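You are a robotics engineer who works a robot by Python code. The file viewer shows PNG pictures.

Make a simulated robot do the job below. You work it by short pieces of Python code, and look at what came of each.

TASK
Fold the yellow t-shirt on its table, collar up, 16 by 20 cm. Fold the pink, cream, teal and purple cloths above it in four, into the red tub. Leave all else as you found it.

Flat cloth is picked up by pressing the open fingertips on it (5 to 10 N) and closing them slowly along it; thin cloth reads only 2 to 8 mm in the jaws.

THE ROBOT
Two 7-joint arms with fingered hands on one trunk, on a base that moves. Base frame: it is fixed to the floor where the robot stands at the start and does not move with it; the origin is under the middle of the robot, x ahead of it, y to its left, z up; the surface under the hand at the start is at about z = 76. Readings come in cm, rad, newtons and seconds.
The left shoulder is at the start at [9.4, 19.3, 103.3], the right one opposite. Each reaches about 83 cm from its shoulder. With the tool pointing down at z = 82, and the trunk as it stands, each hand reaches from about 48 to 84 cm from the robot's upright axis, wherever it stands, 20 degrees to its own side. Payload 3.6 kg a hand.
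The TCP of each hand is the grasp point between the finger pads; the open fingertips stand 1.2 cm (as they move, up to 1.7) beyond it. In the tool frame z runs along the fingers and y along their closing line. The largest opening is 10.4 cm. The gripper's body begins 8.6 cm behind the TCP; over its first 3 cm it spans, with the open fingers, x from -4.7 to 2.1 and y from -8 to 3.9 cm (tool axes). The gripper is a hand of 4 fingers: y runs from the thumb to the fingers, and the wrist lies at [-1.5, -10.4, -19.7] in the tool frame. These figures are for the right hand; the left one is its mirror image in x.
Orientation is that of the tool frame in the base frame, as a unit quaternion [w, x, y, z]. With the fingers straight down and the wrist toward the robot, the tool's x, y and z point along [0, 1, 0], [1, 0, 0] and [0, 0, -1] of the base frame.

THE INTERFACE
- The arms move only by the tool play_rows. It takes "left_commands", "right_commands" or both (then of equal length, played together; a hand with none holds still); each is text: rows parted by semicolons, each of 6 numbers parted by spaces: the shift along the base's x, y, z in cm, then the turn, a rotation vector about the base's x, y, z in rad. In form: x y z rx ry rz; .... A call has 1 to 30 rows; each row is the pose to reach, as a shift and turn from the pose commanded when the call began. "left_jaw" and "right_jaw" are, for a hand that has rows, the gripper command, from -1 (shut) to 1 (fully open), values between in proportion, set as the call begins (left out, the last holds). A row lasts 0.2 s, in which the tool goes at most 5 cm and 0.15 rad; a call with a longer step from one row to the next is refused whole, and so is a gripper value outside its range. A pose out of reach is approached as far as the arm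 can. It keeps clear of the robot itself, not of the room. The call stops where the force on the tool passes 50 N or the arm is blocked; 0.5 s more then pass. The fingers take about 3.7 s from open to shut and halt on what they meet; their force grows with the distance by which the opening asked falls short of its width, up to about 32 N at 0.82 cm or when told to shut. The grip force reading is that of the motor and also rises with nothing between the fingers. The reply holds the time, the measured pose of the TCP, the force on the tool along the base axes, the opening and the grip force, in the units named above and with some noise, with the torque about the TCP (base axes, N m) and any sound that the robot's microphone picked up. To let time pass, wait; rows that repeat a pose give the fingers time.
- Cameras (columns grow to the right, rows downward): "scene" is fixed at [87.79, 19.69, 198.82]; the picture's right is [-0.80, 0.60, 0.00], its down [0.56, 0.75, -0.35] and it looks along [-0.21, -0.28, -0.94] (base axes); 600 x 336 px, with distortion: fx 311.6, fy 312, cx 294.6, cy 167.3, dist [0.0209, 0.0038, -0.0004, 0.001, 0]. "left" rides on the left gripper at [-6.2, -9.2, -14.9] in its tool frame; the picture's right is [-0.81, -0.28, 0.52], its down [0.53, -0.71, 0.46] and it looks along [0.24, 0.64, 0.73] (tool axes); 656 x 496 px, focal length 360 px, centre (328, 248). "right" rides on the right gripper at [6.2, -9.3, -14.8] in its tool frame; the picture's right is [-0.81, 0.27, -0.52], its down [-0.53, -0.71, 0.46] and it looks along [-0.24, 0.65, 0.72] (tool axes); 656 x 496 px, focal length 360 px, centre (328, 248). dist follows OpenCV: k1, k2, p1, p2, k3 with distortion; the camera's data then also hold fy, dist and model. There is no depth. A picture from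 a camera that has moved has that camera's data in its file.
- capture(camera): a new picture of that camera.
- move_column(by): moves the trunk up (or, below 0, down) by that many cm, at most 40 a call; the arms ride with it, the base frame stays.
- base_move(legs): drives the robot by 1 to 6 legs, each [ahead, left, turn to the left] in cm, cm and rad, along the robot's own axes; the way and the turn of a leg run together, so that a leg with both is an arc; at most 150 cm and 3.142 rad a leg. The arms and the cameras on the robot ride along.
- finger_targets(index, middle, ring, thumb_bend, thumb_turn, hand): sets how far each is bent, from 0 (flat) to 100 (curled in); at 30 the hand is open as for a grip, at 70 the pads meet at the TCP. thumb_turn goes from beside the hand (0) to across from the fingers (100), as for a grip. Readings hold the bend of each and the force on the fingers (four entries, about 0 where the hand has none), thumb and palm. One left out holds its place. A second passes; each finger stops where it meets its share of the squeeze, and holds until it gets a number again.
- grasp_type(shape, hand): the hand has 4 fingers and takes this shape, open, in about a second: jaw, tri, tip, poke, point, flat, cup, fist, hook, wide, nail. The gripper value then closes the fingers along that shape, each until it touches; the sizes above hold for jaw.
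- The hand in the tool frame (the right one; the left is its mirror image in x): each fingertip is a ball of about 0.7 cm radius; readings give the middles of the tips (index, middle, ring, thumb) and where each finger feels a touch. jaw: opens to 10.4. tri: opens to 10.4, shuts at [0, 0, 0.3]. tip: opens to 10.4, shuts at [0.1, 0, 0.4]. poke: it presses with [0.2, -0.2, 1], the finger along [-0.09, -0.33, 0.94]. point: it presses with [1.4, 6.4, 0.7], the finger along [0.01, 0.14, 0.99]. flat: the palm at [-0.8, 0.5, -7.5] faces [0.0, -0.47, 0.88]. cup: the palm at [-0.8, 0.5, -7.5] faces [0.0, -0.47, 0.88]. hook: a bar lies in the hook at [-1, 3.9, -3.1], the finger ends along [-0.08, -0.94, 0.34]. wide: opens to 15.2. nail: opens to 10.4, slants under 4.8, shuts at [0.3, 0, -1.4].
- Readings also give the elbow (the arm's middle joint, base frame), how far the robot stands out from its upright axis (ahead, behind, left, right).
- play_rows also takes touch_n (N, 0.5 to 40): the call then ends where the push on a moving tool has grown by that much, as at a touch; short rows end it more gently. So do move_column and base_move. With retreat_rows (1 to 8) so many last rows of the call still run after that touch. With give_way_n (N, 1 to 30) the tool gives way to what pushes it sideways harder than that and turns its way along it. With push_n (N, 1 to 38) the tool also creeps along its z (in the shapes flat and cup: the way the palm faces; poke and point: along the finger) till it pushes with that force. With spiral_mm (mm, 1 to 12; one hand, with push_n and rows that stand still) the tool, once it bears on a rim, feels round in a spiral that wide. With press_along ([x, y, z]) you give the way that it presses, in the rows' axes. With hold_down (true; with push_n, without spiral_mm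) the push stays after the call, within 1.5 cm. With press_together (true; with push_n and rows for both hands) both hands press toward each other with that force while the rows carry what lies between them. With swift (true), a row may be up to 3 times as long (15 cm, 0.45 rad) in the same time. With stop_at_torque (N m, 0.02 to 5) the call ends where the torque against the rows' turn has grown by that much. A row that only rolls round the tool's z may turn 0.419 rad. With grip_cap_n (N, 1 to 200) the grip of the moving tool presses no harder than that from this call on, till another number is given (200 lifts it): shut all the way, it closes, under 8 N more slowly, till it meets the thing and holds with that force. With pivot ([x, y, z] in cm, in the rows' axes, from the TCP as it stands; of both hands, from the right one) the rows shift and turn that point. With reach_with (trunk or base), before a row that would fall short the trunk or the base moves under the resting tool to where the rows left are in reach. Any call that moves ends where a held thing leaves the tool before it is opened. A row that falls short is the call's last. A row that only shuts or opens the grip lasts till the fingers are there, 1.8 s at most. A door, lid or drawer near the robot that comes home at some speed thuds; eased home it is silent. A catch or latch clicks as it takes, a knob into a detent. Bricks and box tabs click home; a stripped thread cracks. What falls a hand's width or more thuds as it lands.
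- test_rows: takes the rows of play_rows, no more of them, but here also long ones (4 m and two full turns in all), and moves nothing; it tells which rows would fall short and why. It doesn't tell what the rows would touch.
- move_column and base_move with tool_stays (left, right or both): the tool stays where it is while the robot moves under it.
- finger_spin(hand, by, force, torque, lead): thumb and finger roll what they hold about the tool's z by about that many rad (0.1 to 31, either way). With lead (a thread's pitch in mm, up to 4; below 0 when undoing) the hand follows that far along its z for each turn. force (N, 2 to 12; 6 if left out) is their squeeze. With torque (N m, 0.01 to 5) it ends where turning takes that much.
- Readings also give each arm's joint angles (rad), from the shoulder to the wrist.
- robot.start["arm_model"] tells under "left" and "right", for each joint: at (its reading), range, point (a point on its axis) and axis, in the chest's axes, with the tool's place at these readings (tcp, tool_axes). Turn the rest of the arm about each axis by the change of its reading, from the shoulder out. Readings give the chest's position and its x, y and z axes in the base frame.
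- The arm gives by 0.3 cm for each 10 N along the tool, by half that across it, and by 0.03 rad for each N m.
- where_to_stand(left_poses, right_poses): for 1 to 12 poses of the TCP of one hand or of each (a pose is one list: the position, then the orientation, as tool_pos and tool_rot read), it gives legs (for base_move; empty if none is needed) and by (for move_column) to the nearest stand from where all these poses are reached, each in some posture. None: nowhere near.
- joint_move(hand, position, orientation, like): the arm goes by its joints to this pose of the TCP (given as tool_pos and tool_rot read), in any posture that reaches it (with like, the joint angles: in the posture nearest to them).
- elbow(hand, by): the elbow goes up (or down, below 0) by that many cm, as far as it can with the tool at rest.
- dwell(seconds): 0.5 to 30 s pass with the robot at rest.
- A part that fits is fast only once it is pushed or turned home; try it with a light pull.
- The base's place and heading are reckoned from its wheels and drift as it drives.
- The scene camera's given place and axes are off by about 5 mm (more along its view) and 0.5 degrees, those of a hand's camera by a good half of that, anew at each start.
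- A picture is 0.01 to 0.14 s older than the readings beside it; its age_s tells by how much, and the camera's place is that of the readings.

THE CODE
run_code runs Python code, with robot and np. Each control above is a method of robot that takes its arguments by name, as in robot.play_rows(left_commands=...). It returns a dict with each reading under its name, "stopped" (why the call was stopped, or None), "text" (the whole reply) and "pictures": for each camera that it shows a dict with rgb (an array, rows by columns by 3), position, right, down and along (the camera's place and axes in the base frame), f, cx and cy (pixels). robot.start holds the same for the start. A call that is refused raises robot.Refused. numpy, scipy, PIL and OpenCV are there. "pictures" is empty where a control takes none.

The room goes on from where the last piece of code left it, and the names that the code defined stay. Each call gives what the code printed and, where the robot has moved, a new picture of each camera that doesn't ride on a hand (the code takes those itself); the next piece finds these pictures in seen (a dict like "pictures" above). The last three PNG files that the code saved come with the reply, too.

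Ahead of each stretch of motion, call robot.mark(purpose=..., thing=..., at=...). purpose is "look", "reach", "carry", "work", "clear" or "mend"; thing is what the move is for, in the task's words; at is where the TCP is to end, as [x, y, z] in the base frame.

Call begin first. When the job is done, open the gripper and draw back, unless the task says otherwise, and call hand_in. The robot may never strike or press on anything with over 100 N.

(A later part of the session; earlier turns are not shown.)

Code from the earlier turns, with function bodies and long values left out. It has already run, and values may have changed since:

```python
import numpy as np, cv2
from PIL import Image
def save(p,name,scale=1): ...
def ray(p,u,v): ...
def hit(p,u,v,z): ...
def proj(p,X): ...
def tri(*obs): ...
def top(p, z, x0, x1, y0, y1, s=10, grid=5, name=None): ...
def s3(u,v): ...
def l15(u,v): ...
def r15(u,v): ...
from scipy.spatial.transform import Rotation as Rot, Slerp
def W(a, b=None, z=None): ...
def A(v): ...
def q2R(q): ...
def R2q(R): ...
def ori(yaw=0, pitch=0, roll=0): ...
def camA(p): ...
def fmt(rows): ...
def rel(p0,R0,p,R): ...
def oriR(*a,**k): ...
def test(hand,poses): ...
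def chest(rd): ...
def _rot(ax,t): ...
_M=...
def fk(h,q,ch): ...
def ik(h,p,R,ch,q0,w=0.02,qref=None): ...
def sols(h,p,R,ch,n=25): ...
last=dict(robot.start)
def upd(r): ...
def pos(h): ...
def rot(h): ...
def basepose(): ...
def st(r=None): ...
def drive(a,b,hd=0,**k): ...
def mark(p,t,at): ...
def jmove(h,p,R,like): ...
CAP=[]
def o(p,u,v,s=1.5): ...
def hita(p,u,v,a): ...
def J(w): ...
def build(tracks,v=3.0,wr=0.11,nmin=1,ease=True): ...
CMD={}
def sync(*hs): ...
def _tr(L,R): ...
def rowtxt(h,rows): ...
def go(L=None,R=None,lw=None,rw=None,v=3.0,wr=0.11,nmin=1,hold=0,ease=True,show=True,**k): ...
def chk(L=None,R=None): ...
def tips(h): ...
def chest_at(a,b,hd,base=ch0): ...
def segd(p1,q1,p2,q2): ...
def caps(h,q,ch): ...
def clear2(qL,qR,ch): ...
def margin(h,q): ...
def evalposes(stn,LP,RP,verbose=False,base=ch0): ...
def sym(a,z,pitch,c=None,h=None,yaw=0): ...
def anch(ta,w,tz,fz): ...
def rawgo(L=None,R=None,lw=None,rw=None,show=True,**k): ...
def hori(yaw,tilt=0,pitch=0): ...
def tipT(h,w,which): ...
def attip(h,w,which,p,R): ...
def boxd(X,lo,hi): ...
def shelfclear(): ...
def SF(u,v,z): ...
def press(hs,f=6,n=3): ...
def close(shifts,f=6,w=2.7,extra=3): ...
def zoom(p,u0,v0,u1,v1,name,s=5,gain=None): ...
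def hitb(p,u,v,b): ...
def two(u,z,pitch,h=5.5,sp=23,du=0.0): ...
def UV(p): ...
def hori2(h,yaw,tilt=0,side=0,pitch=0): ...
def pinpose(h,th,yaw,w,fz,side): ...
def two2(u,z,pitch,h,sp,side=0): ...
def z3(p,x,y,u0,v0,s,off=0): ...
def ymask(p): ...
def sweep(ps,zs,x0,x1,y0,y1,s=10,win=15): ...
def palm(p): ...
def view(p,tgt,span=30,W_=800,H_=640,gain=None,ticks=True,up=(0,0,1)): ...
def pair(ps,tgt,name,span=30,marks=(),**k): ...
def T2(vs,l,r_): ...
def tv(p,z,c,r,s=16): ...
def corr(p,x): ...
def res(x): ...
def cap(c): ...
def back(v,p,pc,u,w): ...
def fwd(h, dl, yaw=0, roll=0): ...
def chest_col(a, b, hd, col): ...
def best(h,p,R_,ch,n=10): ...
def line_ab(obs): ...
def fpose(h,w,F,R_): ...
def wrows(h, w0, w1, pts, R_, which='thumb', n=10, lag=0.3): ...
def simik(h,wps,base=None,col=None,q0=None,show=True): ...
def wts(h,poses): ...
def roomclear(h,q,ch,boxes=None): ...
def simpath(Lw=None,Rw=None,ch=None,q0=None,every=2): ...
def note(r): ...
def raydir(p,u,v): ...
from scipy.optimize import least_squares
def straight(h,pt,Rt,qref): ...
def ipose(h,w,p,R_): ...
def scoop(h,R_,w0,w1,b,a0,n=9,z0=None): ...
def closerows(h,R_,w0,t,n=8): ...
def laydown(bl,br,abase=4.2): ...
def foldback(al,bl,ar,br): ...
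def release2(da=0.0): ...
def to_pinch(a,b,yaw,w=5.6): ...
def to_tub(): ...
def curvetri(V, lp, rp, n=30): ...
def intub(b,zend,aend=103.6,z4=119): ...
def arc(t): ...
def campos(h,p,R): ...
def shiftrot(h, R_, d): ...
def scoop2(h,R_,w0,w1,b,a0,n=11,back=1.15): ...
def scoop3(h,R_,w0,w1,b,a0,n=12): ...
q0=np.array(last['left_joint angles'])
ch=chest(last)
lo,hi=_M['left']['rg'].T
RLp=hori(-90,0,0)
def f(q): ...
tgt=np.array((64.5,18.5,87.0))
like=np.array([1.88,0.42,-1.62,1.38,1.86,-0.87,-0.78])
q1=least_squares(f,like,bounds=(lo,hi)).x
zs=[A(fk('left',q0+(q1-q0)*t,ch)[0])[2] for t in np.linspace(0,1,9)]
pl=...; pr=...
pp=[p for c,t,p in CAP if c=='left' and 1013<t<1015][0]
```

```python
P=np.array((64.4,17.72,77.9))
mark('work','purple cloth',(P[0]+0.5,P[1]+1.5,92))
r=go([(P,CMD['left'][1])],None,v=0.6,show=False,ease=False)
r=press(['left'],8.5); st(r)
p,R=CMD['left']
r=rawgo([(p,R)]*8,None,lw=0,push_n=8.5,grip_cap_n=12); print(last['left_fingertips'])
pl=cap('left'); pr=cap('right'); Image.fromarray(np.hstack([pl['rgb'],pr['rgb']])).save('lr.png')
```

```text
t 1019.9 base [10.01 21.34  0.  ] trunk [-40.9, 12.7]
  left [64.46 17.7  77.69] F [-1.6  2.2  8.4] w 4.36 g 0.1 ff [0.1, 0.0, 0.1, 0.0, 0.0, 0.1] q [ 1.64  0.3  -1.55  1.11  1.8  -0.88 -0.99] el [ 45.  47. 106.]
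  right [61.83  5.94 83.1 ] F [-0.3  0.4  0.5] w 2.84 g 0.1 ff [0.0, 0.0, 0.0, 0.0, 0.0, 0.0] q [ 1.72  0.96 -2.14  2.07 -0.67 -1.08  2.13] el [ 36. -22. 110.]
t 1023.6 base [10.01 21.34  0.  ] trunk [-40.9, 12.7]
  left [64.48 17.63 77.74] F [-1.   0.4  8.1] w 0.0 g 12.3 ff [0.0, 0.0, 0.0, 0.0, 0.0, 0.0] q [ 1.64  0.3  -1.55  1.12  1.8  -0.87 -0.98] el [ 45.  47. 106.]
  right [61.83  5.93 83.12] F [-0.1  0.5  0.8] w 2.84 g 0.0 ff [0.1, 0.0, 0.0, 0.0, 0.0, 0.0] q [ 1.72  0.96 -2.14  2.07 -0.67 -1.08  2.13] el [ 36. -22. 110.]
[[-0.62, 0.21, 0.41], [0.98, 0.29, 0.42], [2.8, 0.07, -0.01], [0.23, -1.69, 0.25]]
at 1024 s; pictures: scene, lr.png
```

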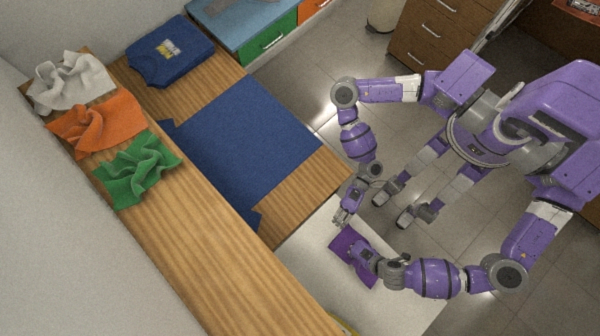

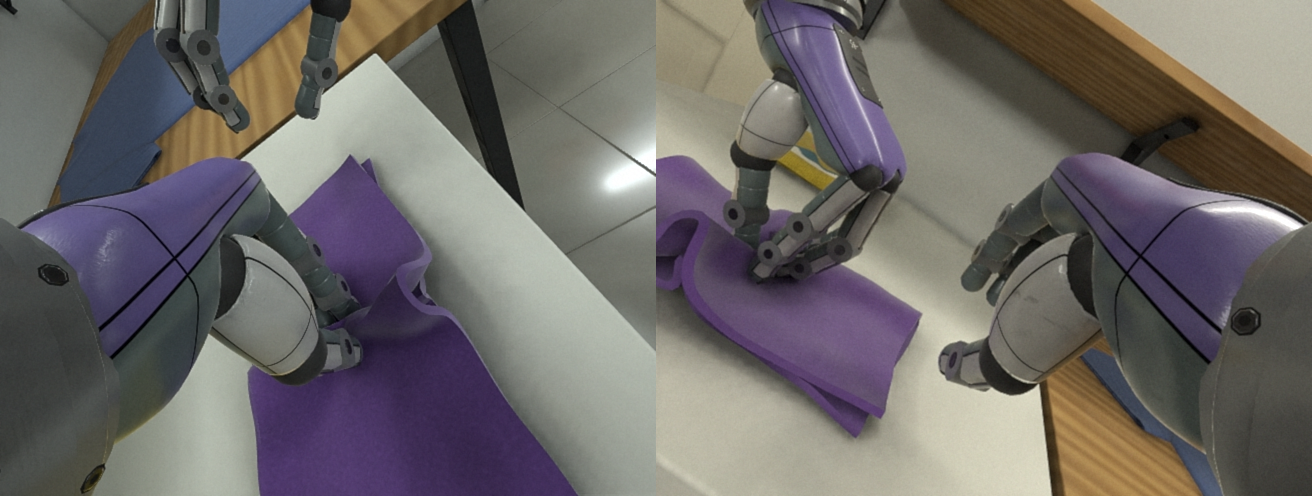

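```python
p,R=CMD['left']
r=go([(p+[0,0.5,6],R),(p+[0.5,1.6,14],hori(-86,0,3))],None,v=2.2); note(r); print(last['left_fingertips'])
pl=cap('left'); pr=cap('right'); Image.fromarray(np.hstack([pl['rgb'],pr['rgb']])).save('lr.png')
```

```text
t 1025.8 base [10.01 21.34  0.  ] trunk [-40.9, 12.7]
  left [64.88 19.37 91.28] F [ 0.3  1.1 -0.7] w 0.0 g 12.3 ff [0.1, 0.0, 0.1, 0.0, 0.0, 0.0] q [ 1.87  0.46 -1.5   1.43  1.76 -0.97 -0.67] el [ 46.  52. 112.]
  right [61.88  5.94 83.09] F [-0.2  0.6  0.9] w 2.84 g 0.2 ff [0.1, 0.0, 0.0, 0.0, 0.0, 0.0] q [ 1.72  0.96 -2.14  2.07 -0.68 -1.08  2.13] el [ 36. -22. 110.]
NOTE: ["left joints allow a turn about the tool's z of: [1.222, -3.665]"]
[[-0.62, 0.21, 0.41], [0.98, 0.29, 0.42], [2.8, 0.07, -0.01], [0.29, -1.69, 0.33]]
at 1027 s; pictures: scene, lr.png
```

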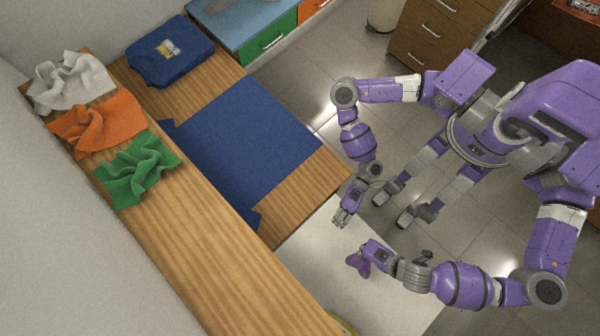

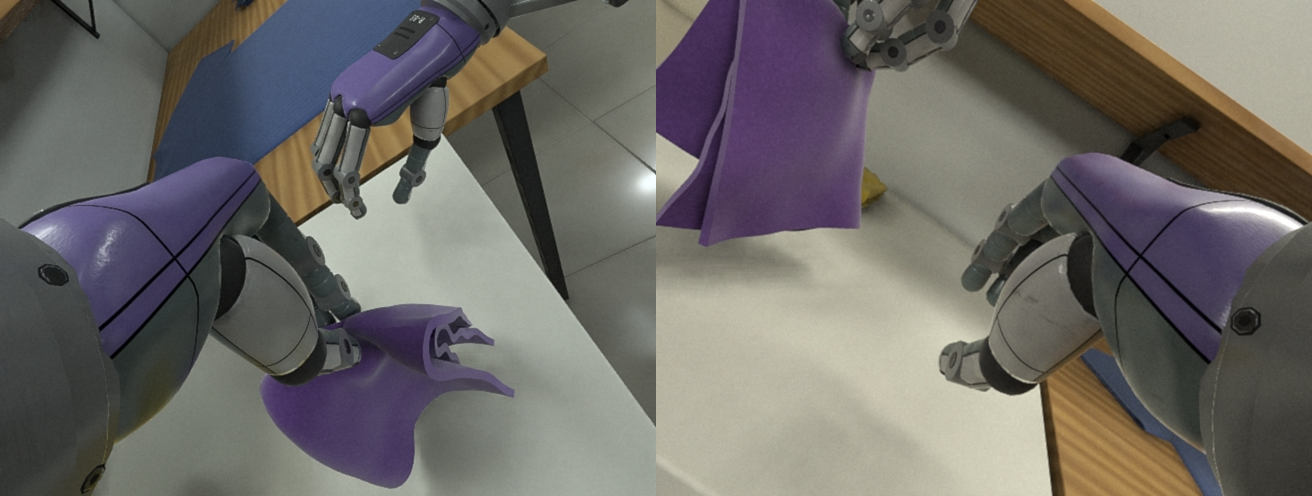

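```python
mark('carry','purple cloth',(85,41.8,125))
r=to_tub()
pl=cap('left'); pr=cap('right'); Image.fromarray(np.hstack([pl['rgb'],pr['rgb']])).save('lr.png'); V=pair([pl,pr],(84,41,118),'p.png',span=22)
```

```text
every row is in reach
NOTE: ["left joints allow a turn about the tool's z of: [2.443, -2.793]", "right joints allow a turn about the tool's z of: [2.443, -0.175]"]
t 1032.5 base [24.47 21.96  0.  ] trunk [-40.9, 12.7]
  left [ 84.55  41.93 124.39] F [ 0.4  0.7 -0.5] w 0.0 g 12.1 ff [0.0, 0.0, 0.1, 0.0, 0.0, 0.0] q [ 2.4   0.94 -1.36  1.89  1.   -1.3   0.98] el [ 50.  65. 125.]
  right [ 81.61  12.   122.99] F [-0.2  0.7  0.9] w 2.84 g 0.0 ff [0.0, 0.0, 0.0, 0.0, 0.0, 0.1] q [ 2.62  1.06 -1.81  2.06  0.98 -0.5   0.97] el [ 47. -23. 127.]
[[-0.67, -0.02, 0.29], [1.09, 0.43, 0.52], [2.8, 0.07, -0.01], [0.78, -1.59, 0.32]]
at 1033 s; pictures: scene, lr.png, p.png
```

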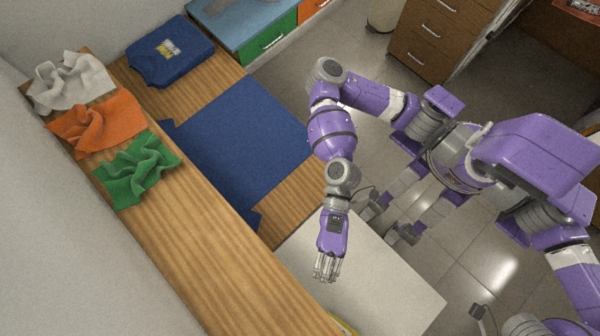

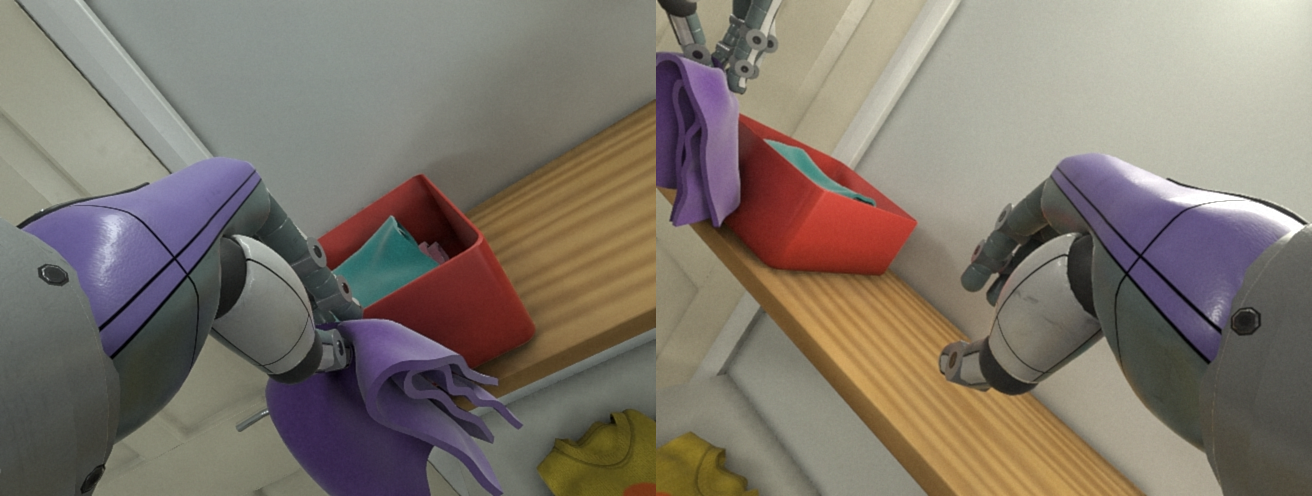

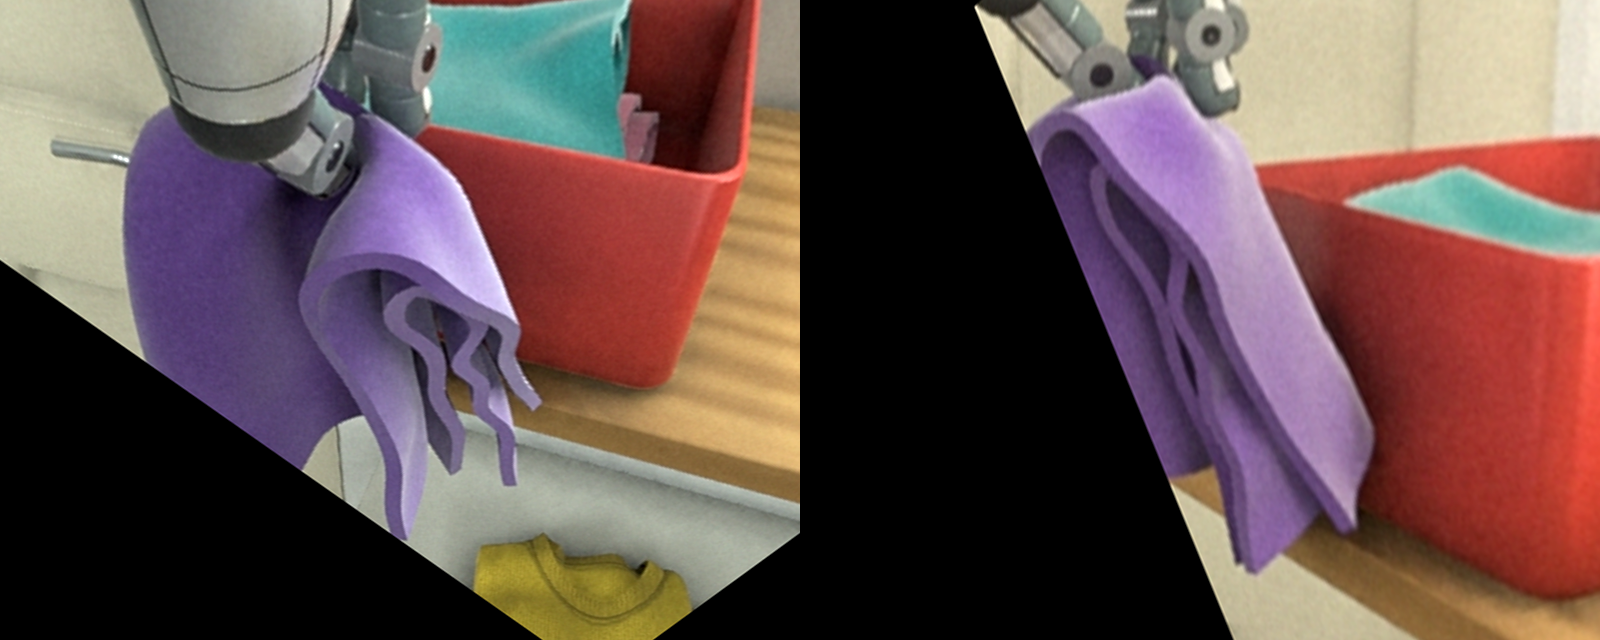

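```python
print('C3',T2(V,(510,484),(1250,572)),'C4',T2(V,(535,408),(1350,530)),'C2',T2(V,(452,473),(1237,562)))
print('ridge out',T2(V,(375,255),(1062,112)))
print('far right rim',tri((pl,418,174),(pr,917-656,222)), 'near right', hit(pl,482,234,120.45).round(1),'far right',hit(pl,418,174,120.45).round(1))
print('teal ridge R',tri((pl,392,215),(pr,875-656,203)))
for z in (113,114): print('C1',hit(V[0],402,540,z).round(1))
for b_ in (46,48): print('teal peak',hitb(V[1],1463-800,167,b_).round(1),hitb(V[1],1346-800,203,b_).round(1))
print(tips('left').round(1))
```

```text
C3 (array([ 83.5,  37.3, 112.2]), [0.22, 0.22]) C4 (array([ 86.5,  37.2, 112.7]), [0.08, 0.08]) C2 (array([ 84.1,  39.2, 111.5]), [0.02, 0.02])
ridge out (array([ 79.5,  40. , 124.1]), [0.05, 0.05])
far right rim (array([108.2,  33. , 120.4]), [0.01, 0.01]) near right [ 90.6  32.9 120.4] far right [108.   33.  120.4]
teal ridge R (array([104.1,  37.6, 119.6]), [0.0, 0.0])
C1 [ 80.4  39.7 113. ]
C1 [ 79.8  39.5 114. ]
teal peak [ 97.7  46.  120.5] [ 92.7  46.  119.7]
teal peak [ 99.4  48.  120.1] [ 94.2  48.  119.3]
[[ 84.7  41.3 124.1]
 [ 85.2  43.  124.1]
 [ 84.6  44.7 124.4]
 [ 83.3  42.7 123.4]]
at 1033 s; pictures: none, as the robot has not moved
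```

```python
mark('carry','purple cloth',(104.5,41,120.2))
b=41.0
for pt in (16,18,20,22):
    Lw=[((89,41.5,125),hori(4,0,27)),((94,b,124.6),hori(8,0,25)),((98.5,b,124.0),hori(10,0,pt+2)),((103,b,123.2),hori(10,0,pt))]
    r=chk(Lw+[((104.8,b,120.0),hori(10,0,pt))],None)
    if 'every row' in r['text']: break
print(pt)
if 'every row' in r['text']:
    r=go(Lw,None,v=2.0,grip_cap_n=7); note(r); print(last['left_fingertips'])
pl=cap('left'); pr=cap('right'); save(pl,'l.png',1.4); V=pair([pl,pr],(97,41,120),'p.png',span=24)
```

```text
left hand would fall short: row 5 (row 5: the arm is stretched; short by 2.0 cm and 0.0 rad; no clear posture reaches the last pose from here; it does with the base 10.0 cm ahead and 0.0 to the left; it does with the tool turned by [0.157, -0.506, 0.017] rad about the base axes; with reach_with the robot looks for a place from which the rows are in reach)
every row is in reach
18
t 1036.7 base [24.52 21.96  0.  ] trunk [-40.9, 12.7]
  left [102.91  41.   123.21] F [ 0.2  0.7 -0.1] w 0.0 g 6.5 ff [0.1, 0.0, 0.0, 0.0, 0.1, 0.0] q [ 2.36  0.24 -1.36  0.55  1.08 -1.1   0.52] el [ 61.  46. 128.]
  right [ 81.55  11.99 123.05] F [-0.3  0.3  1.1] w 2.84 g 0.1 ff [0.1, 0.0, 0.0, 0.0, 0.0, 0.0] q [ 2.62  1.06 -1.81  2.06  0.99 -0.5   0.97] el [ 47. -23. 127.]
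NOTE: ["left joints allow a turn about the tool's z of: [0.349, -0.349]"]
[[-0.61, -0.22, 0.22], [1.11, 0.34, 0.48], [2.8, 0.07, -0.01], [0.73, -1.73, 0.33]]
at 1037 s; pictures: scene, l.png, p.png
```

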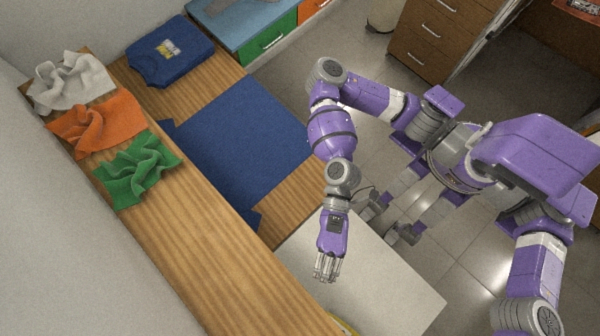

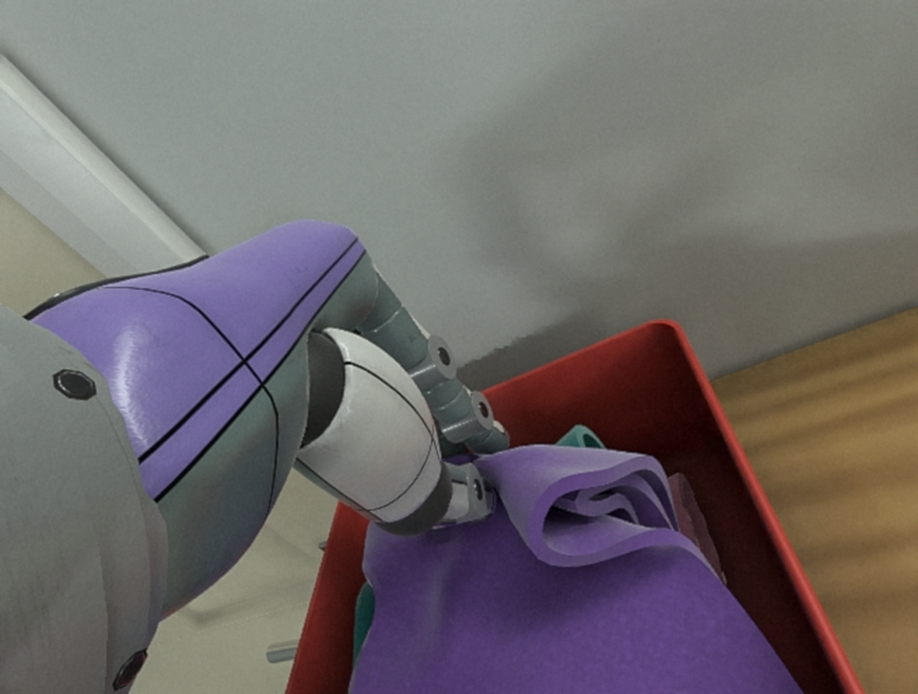

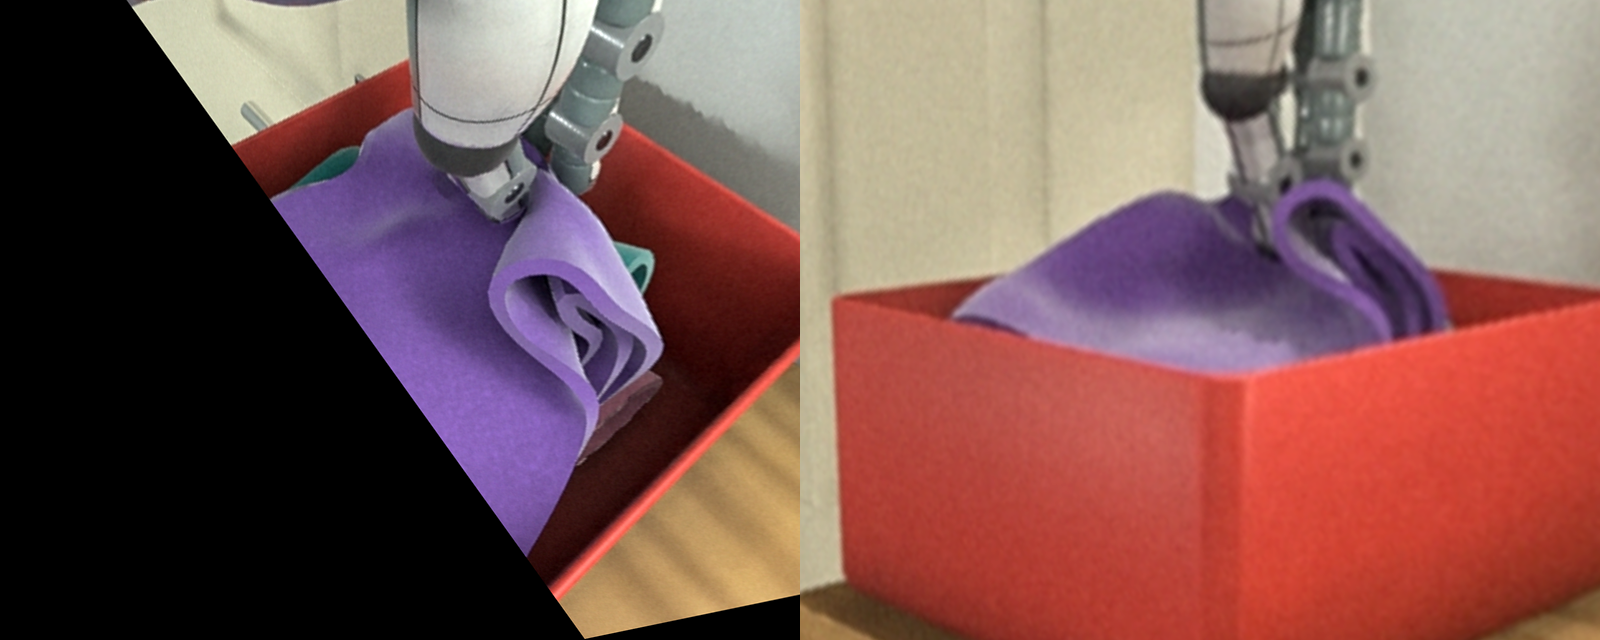

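```python
print('ridge',T2(V,(545,262),(1322,185)),'far kink',T2(V,(662,345),(1446,318)))
r=go([((104.2,41.0,122.0),hori(10,0,18)),((104.8,41.0,120.1),hori(10,0,18))],None,v=1.0,touch_n=4,show=False); st(r)
p2=cap('left'); pr=cap('right'); save(p2,'l.png',1.4); V=pair([p2,pr],(97,41,120),'p.png',span=24)
```

```text
ridge (array([ 98.9,  37.9, 124.1]), [0.04, 0.04]) far kink (array([102. ,  35.5, 120.2]), [0.15, 0.15])
t 1038.9 base [24.52 21.96  0.  ] trunk [-40.9, 12.7]
  left [104.67  40.98 120.24] F [0.1 0.1 1.8] w 0.0 g 6.7 ff [0.0, 0.0, 0.0, 0.0, 0.0, 0.1] q [ 2.32  0.16 -1.34  0.38  1.08 -1.01  0.46] el [ 61.  44. 126.]
  right [ 81.53  12.   123.05] F [-0.2  0.4  1.3] w 2.84 g 0.0 ff [0.1, 0.1, 0.0, 0.1, 0.0, 0.0] q [ 2.62  1.06 -1.81  2.06  0.99 -0.5   0.97] el [ 47. -23. 127.]
at 1039 s; pictures: scene, l.png, p.png
```

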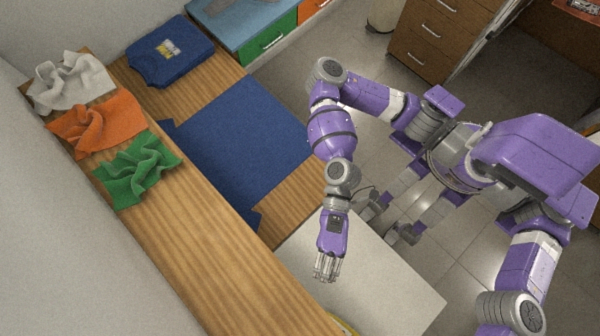

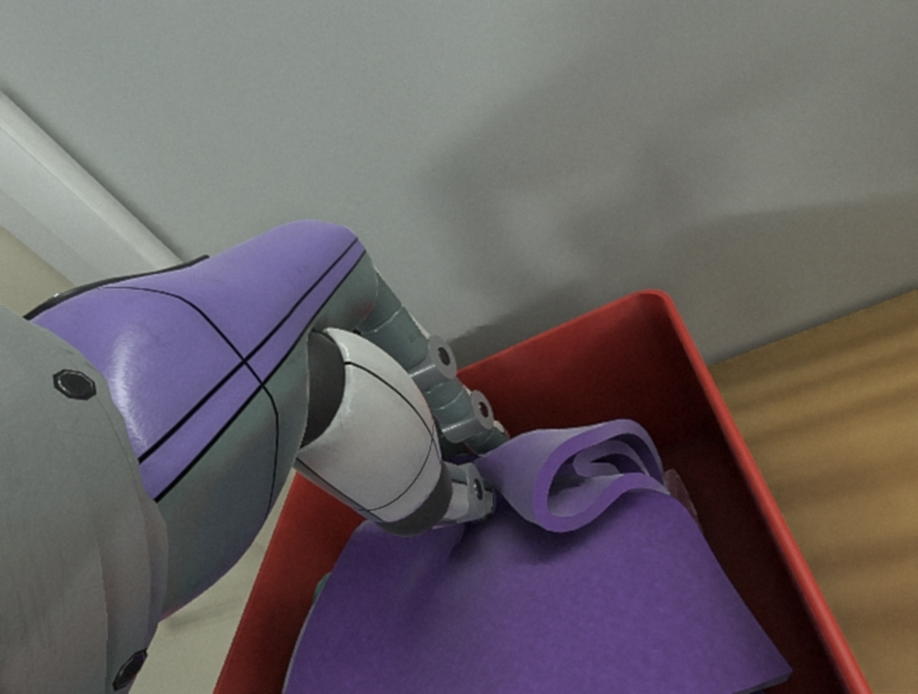

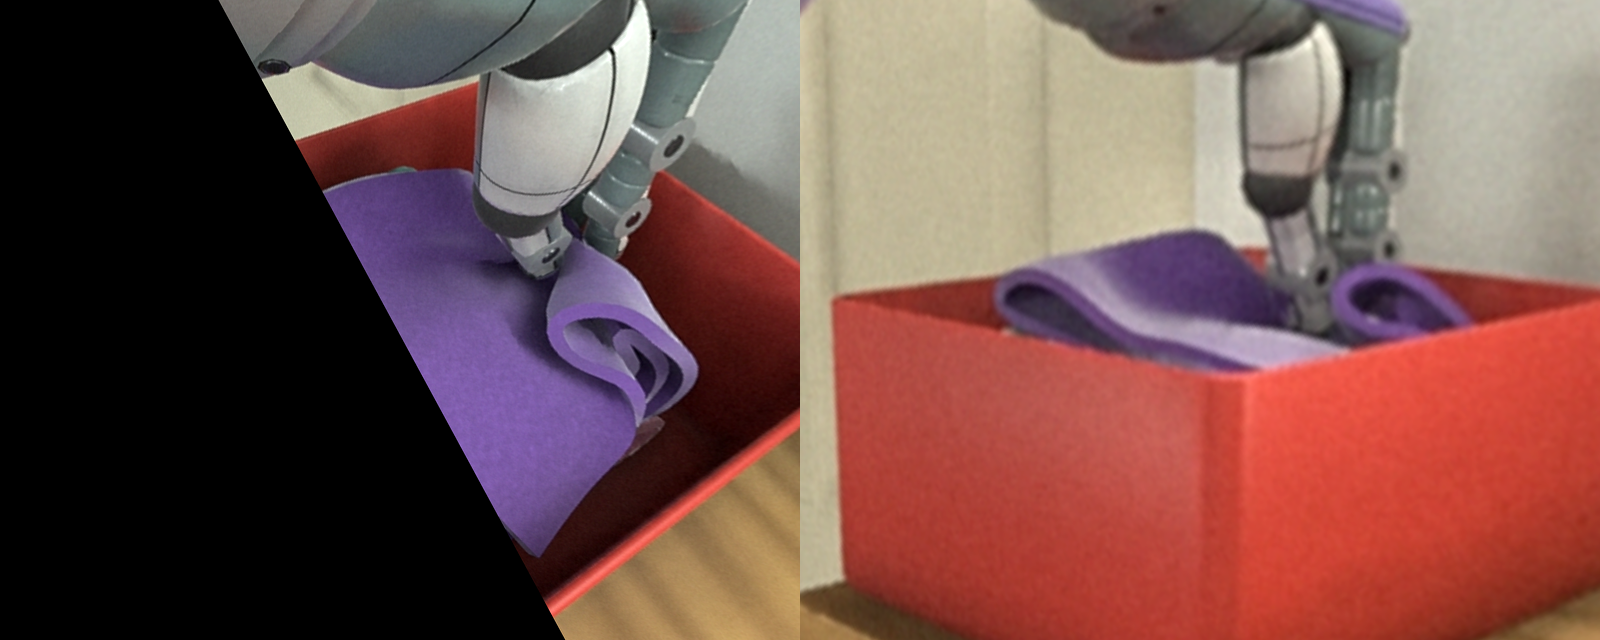

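```python
mark('clear','purple cloth',(93.5,42.5,129))
p,R=CMD['left']
r=go([p+[-0.2,0,0.4],p+[-0.7,0,1.0]],None,lw=3.2,v=0.2,nmin=7,ease=False,show=False); print(last['left_width'])
if last['left_width']>2.4:
    r=go([(p+[-2.2,0,4.3],R),((99,40,126.5),hori(10,0,15))],None,v=2.0,show=False)
    p2=cap('left')
    r=go([((93.5,42.5,129),hori(0,0,9))],None,v=2.5)
    p3=cap('left'); pr=cap('right'); save(p3,'l.png',1.5); V=pair([p3,pr],(98,41,119),'p.png',span=24)
    top(p3,119.5,88,110,30,53,s=35,grid=2,name='t.png')
```

```text
3.35
t 1044.2 base [24.51 21.95  0.  ] trunk [-40.9, 12.7]
  left [ 93.46  42.51 129.04] F [ 0.3  1.  -0.1] w 3.26 g 0.1 ff [0.0, 0.1, 0.0, 0.1, 0.0, 0.1] q [ 2.48  0.45 -1.3   0.87  1.25 -1.43  0.4 ] el [ 58.  52. 131.]
  right [ 81.54  11.99 123.04] F [-0.1  0.5  1.1] w 2.84 g 0.0 ff [0.1, 0.0, 0.1, 0.1, 0.0, 0.0] q [ 2.62  1.06 -1.81  2.06  0.98 -0.5   0.97] el [ 47. -23. 127.]
at 1044 s; pictures: scene, l.png, p.png, t.png
```

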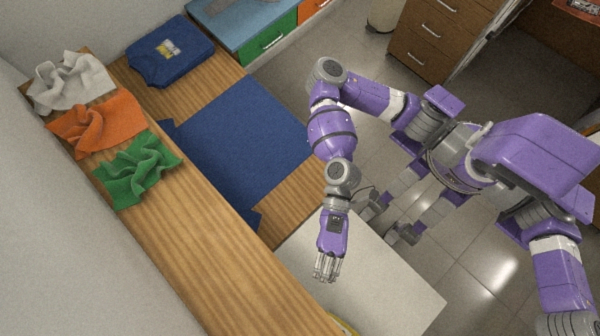

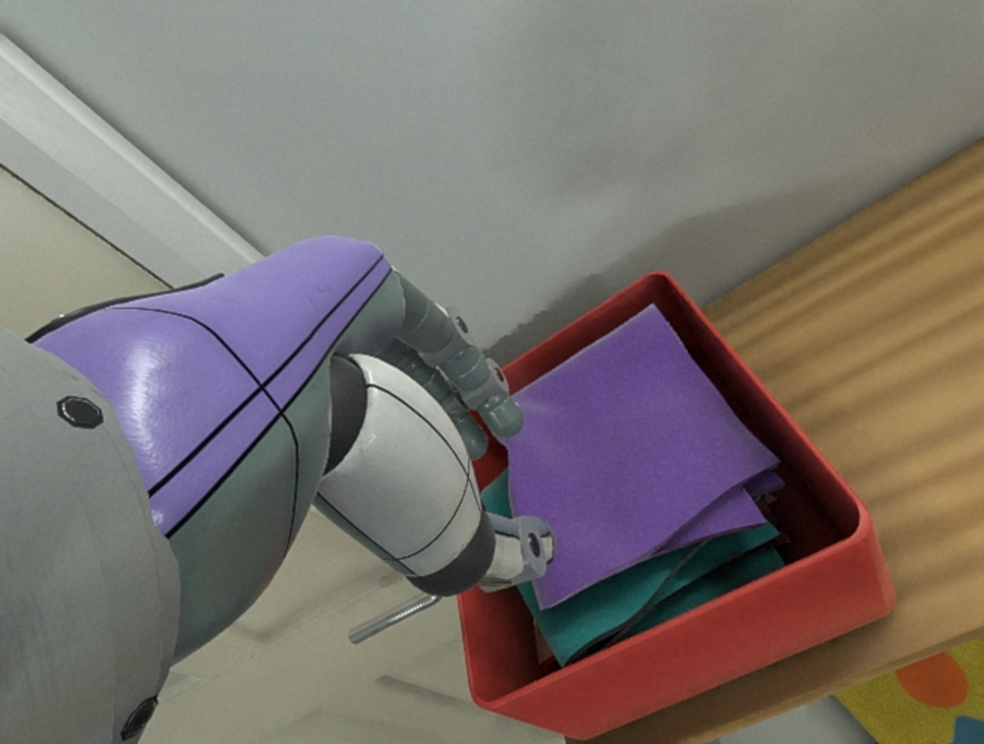

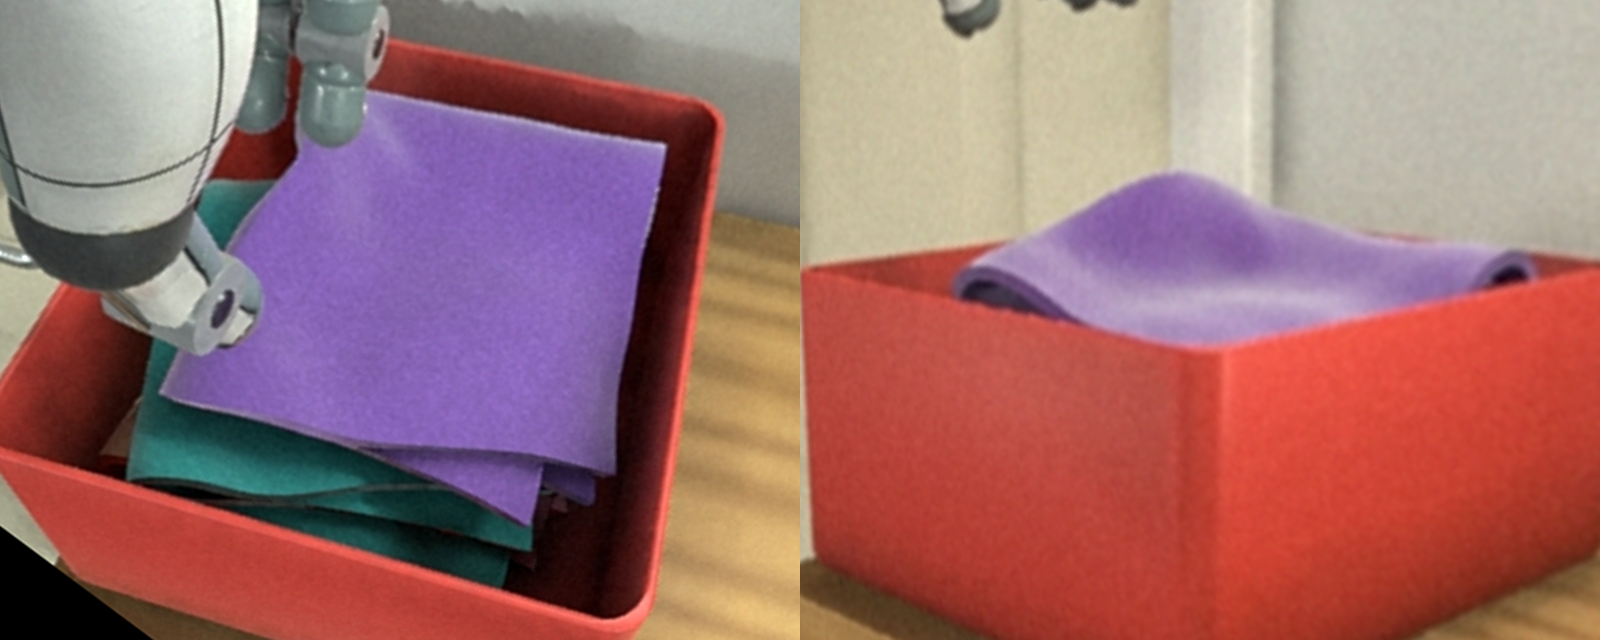

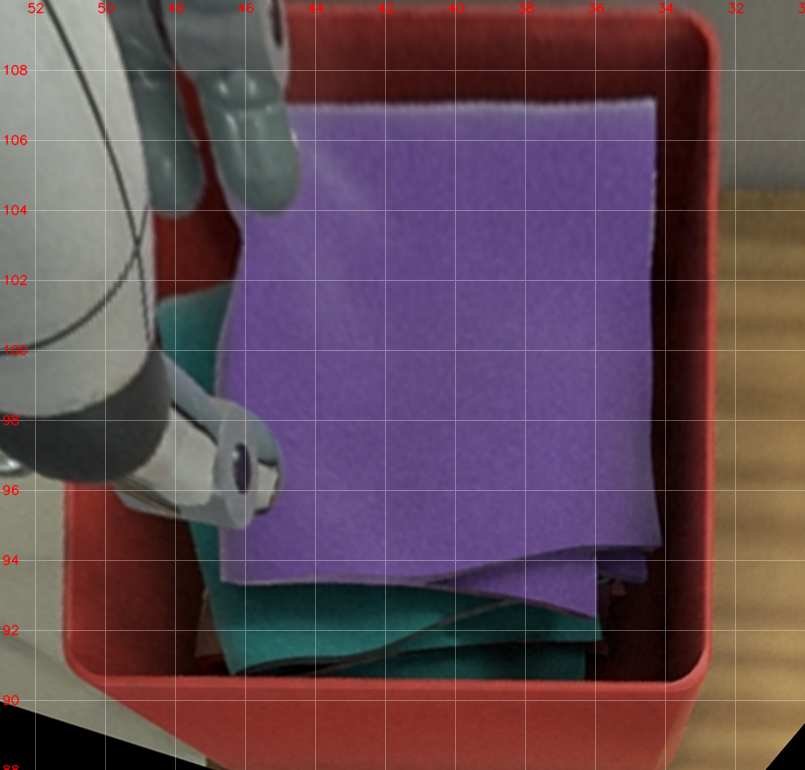

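```python
print('near fold end',T2(V,(163,393),(957,282)),'ridge R',T2(V,(665,146),(1530,258)))
e=curvetri(V,[(235,238),(262,200),(297,160),(297,120)],[(960,272),(1010,245),(1080,215),(1130,185),(1178,171),(1230,190),(1300,218)])
V2=pair([p2,p3],(96,38,118.5),'p.png',span=14)
for b_ in (45,46,47): print(hitb(V[1],1178-800,171,b_).round(1))
```

```text
near fold end (array([ 93.1,  46.3, 120.1]), [0.05, 0.05]) ridge R (array([105.6,  34.4, 120.8]), [0.03, 0.03])
(235, 238) [1081.  214.] (array([ 97.5,  45.7, 121.8]), [0.01, 0.01])
(262, 200) [1116.  192.] (array([ 98.5,  45.2, 122.5]), [0.0, 0.0])
(297, 160) [1160.  174.] (array([ 99.8,  44.5, 123. ]), [0.01, 0.01])
(297, 120) [1181.  171.] (array([101.4,  45.1, 122.9]), [0.01, 0.01])
[101.1  45.  123. ]
[102.1  46.  122.8]
[103.1  47.  122.7]
at 1044 s; pictures: p.png
```

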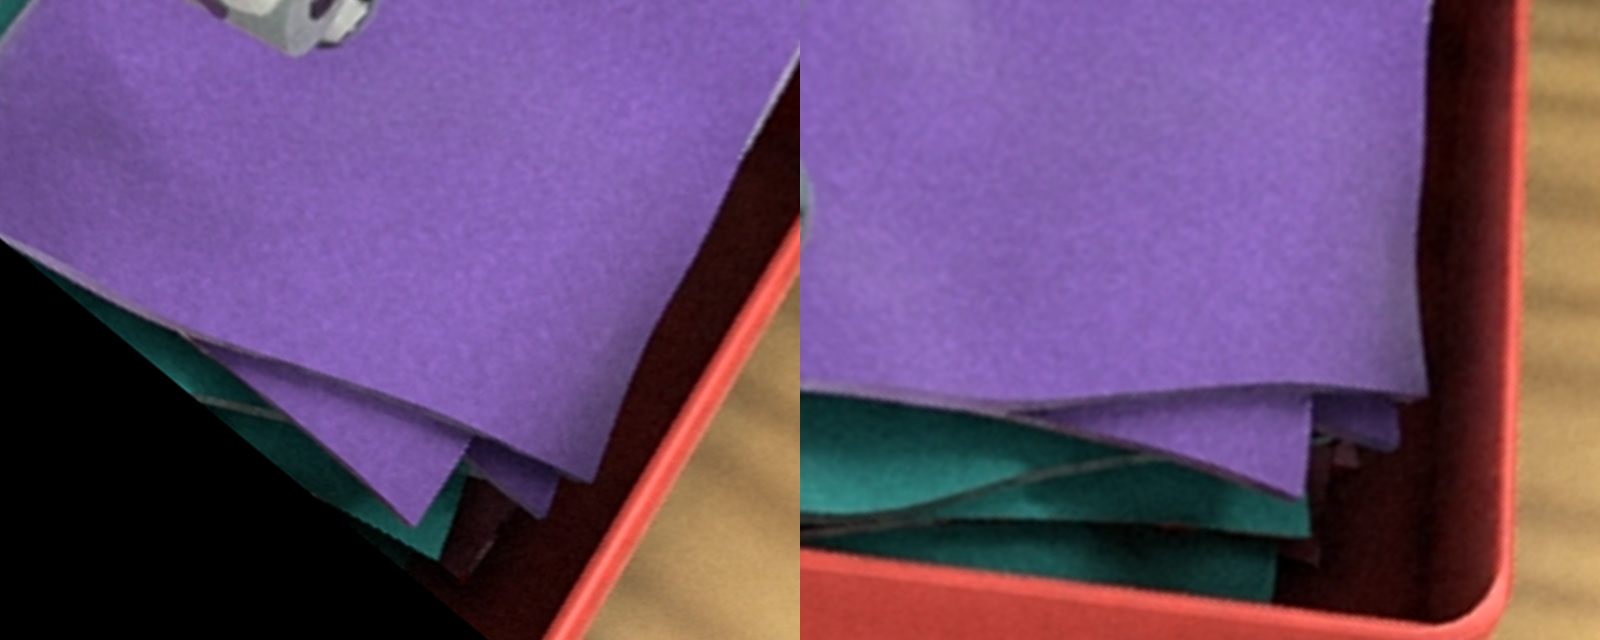

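```python
Lw=[((85,42,129),hori(0,0,18)),((74,41,126),hori(0,0,24))]
Rw=[((78,9,122.5),fwd('right',48,30,0)),((73,5,121),fwd('right',48,26,0))]
r=chk(Lw,Rw)
if 'every row' in r['text']:
    mark('clear','purple cloth',Lw[-1][0])
    r=go(Lw,Rw,lw=10.3,rw=10.3,v=2.0,nmin=14); note(r)
pl=cap('left'); pr=cap('right'); ps=cap('scene')
Image.fromarray(np.hstack([pl['rgb'],pr['rgb']])).save('lr.png')
s0=robot.start['pictures']['scene']['rgb']; Image.fromarray(np.vstack([s0,ps['rgb']])).resize((1050,1176),Image.LANCZOS).save('cmp.png')
V=pair([pl,pr],(94,33,78),'p.png',span=34)
```

```text
every row is in reach
t 1047.5 base [24.51 21.95  0.  ] trunk [-40.9, 12.7]
  left [ 73.9   41.02 126.03] F [0.1 0.5 0.1] w 9.7 g 0.0 ff [0.0, 0.1, 0.0, 0.0, 0.1, 0.0] q [ 2.47  1.02 -1.21  2.16  1.19 -1.58  1.07] el [ 48.  67. 126.]
  right [ 72.9    5.04 121.  ] F [-0.4  0.7  1.3] w 10.32 g 0.1 ff [0.0, 0.0, 0.2, 0.0, 0.0, 0.0] q [ 2.63  1.43 -1.72  2.41  1.   -0.69  0.94] el [ 38. -28. 121.]
NOTE: ["left joints allow a turn about the tool's z of: [3.142, -1.396]", "right joints allow a turn about the tool's z of: [2.094, -0.175]"]
at 1048 s; pictures: scene, lr.png, cmp.png, p.png
```

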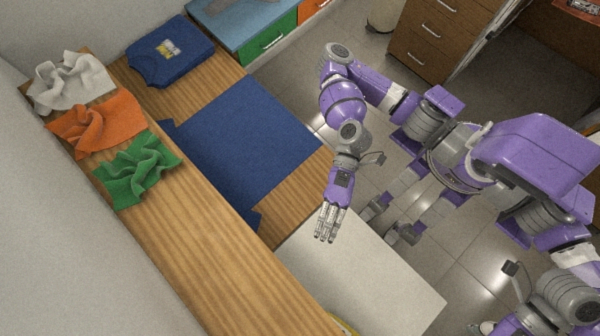

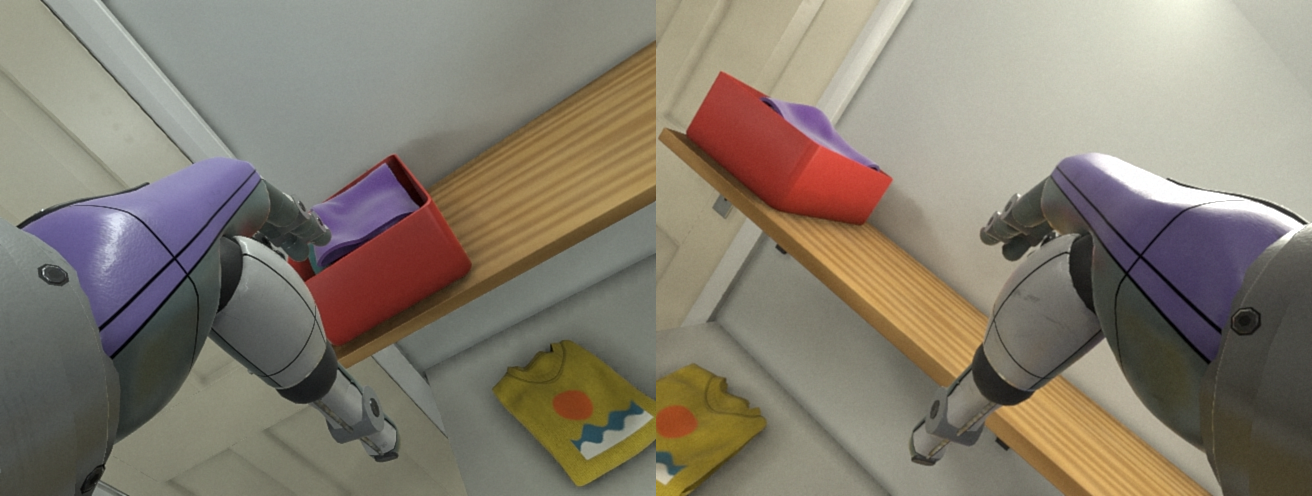

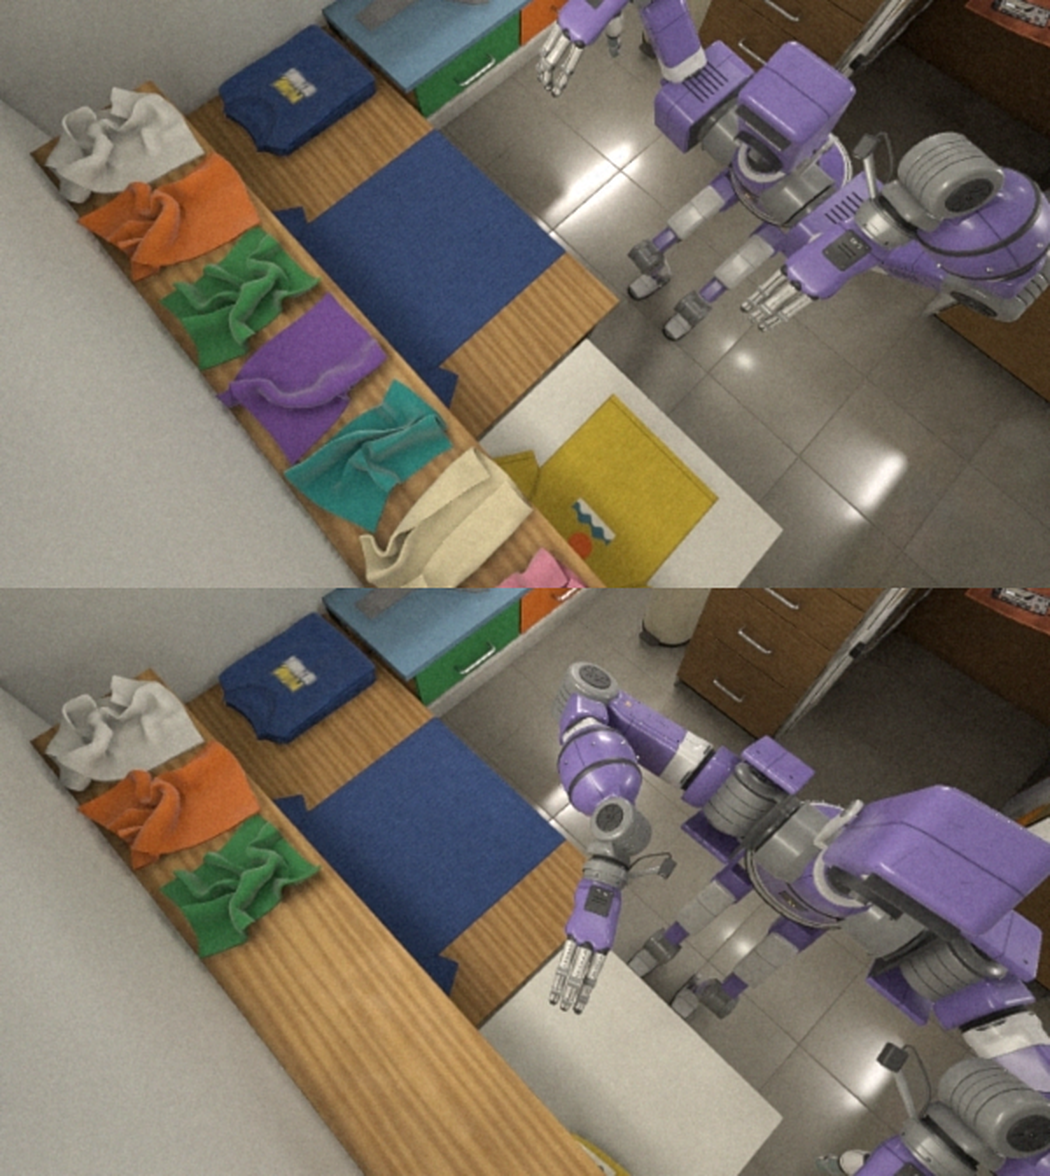

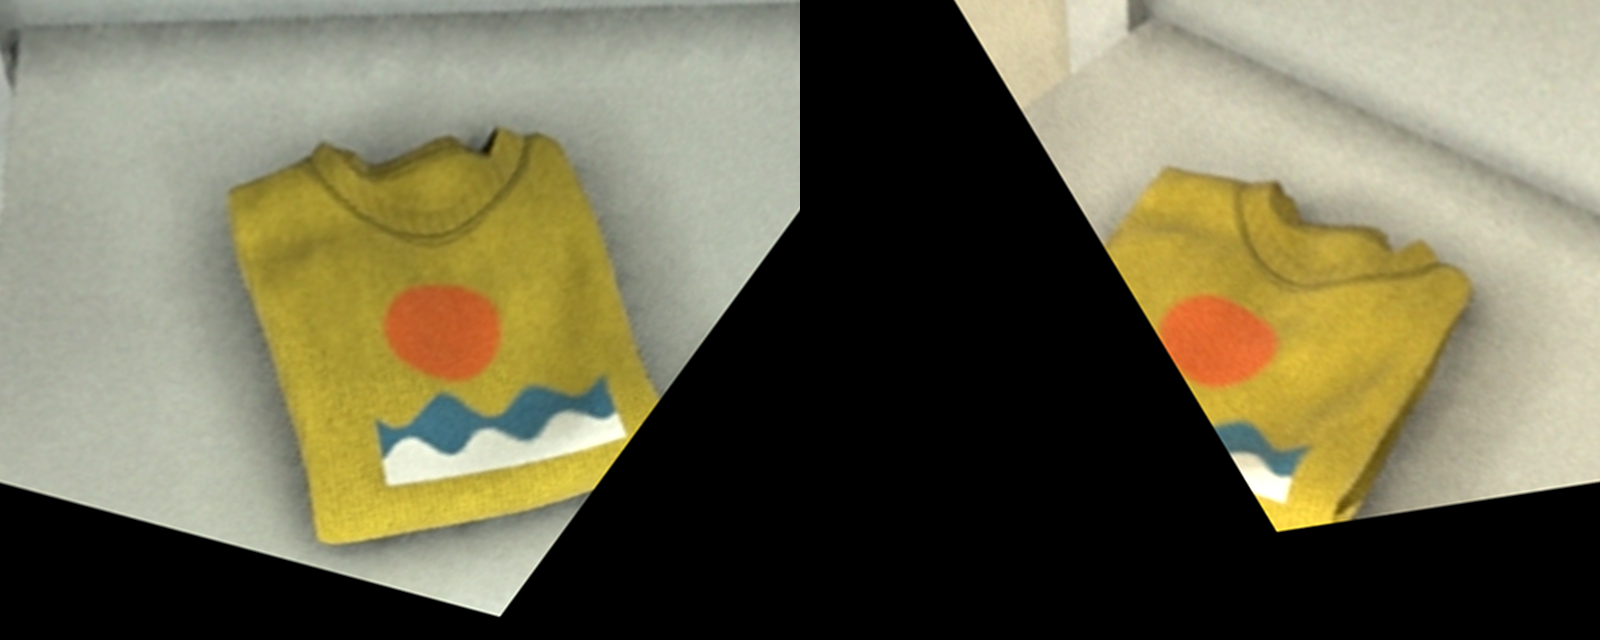

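```python
im=top(pl,78,78,110,16,48,s=25,grid=2,name='t.png')
P=[hit(V[0],u,v,78.2)[:2] for u,v in [(230,190),(556,140),(320,543),(660,400),(500,130),(590,492)]]
d=(P[2]-P[0]); d/=np.linalg.norm(d); n=np.array([-d[1],d[0]])
P=np.array(P); print('length',np.ptp(P@d).round(1),'width',np.ptp(P@n).round(1)); print(last['left_width'],last['right_width'])
```

```text
length 18.2 width 15.0
9.7 10.32
at 1048 s; pictures: t.png
```

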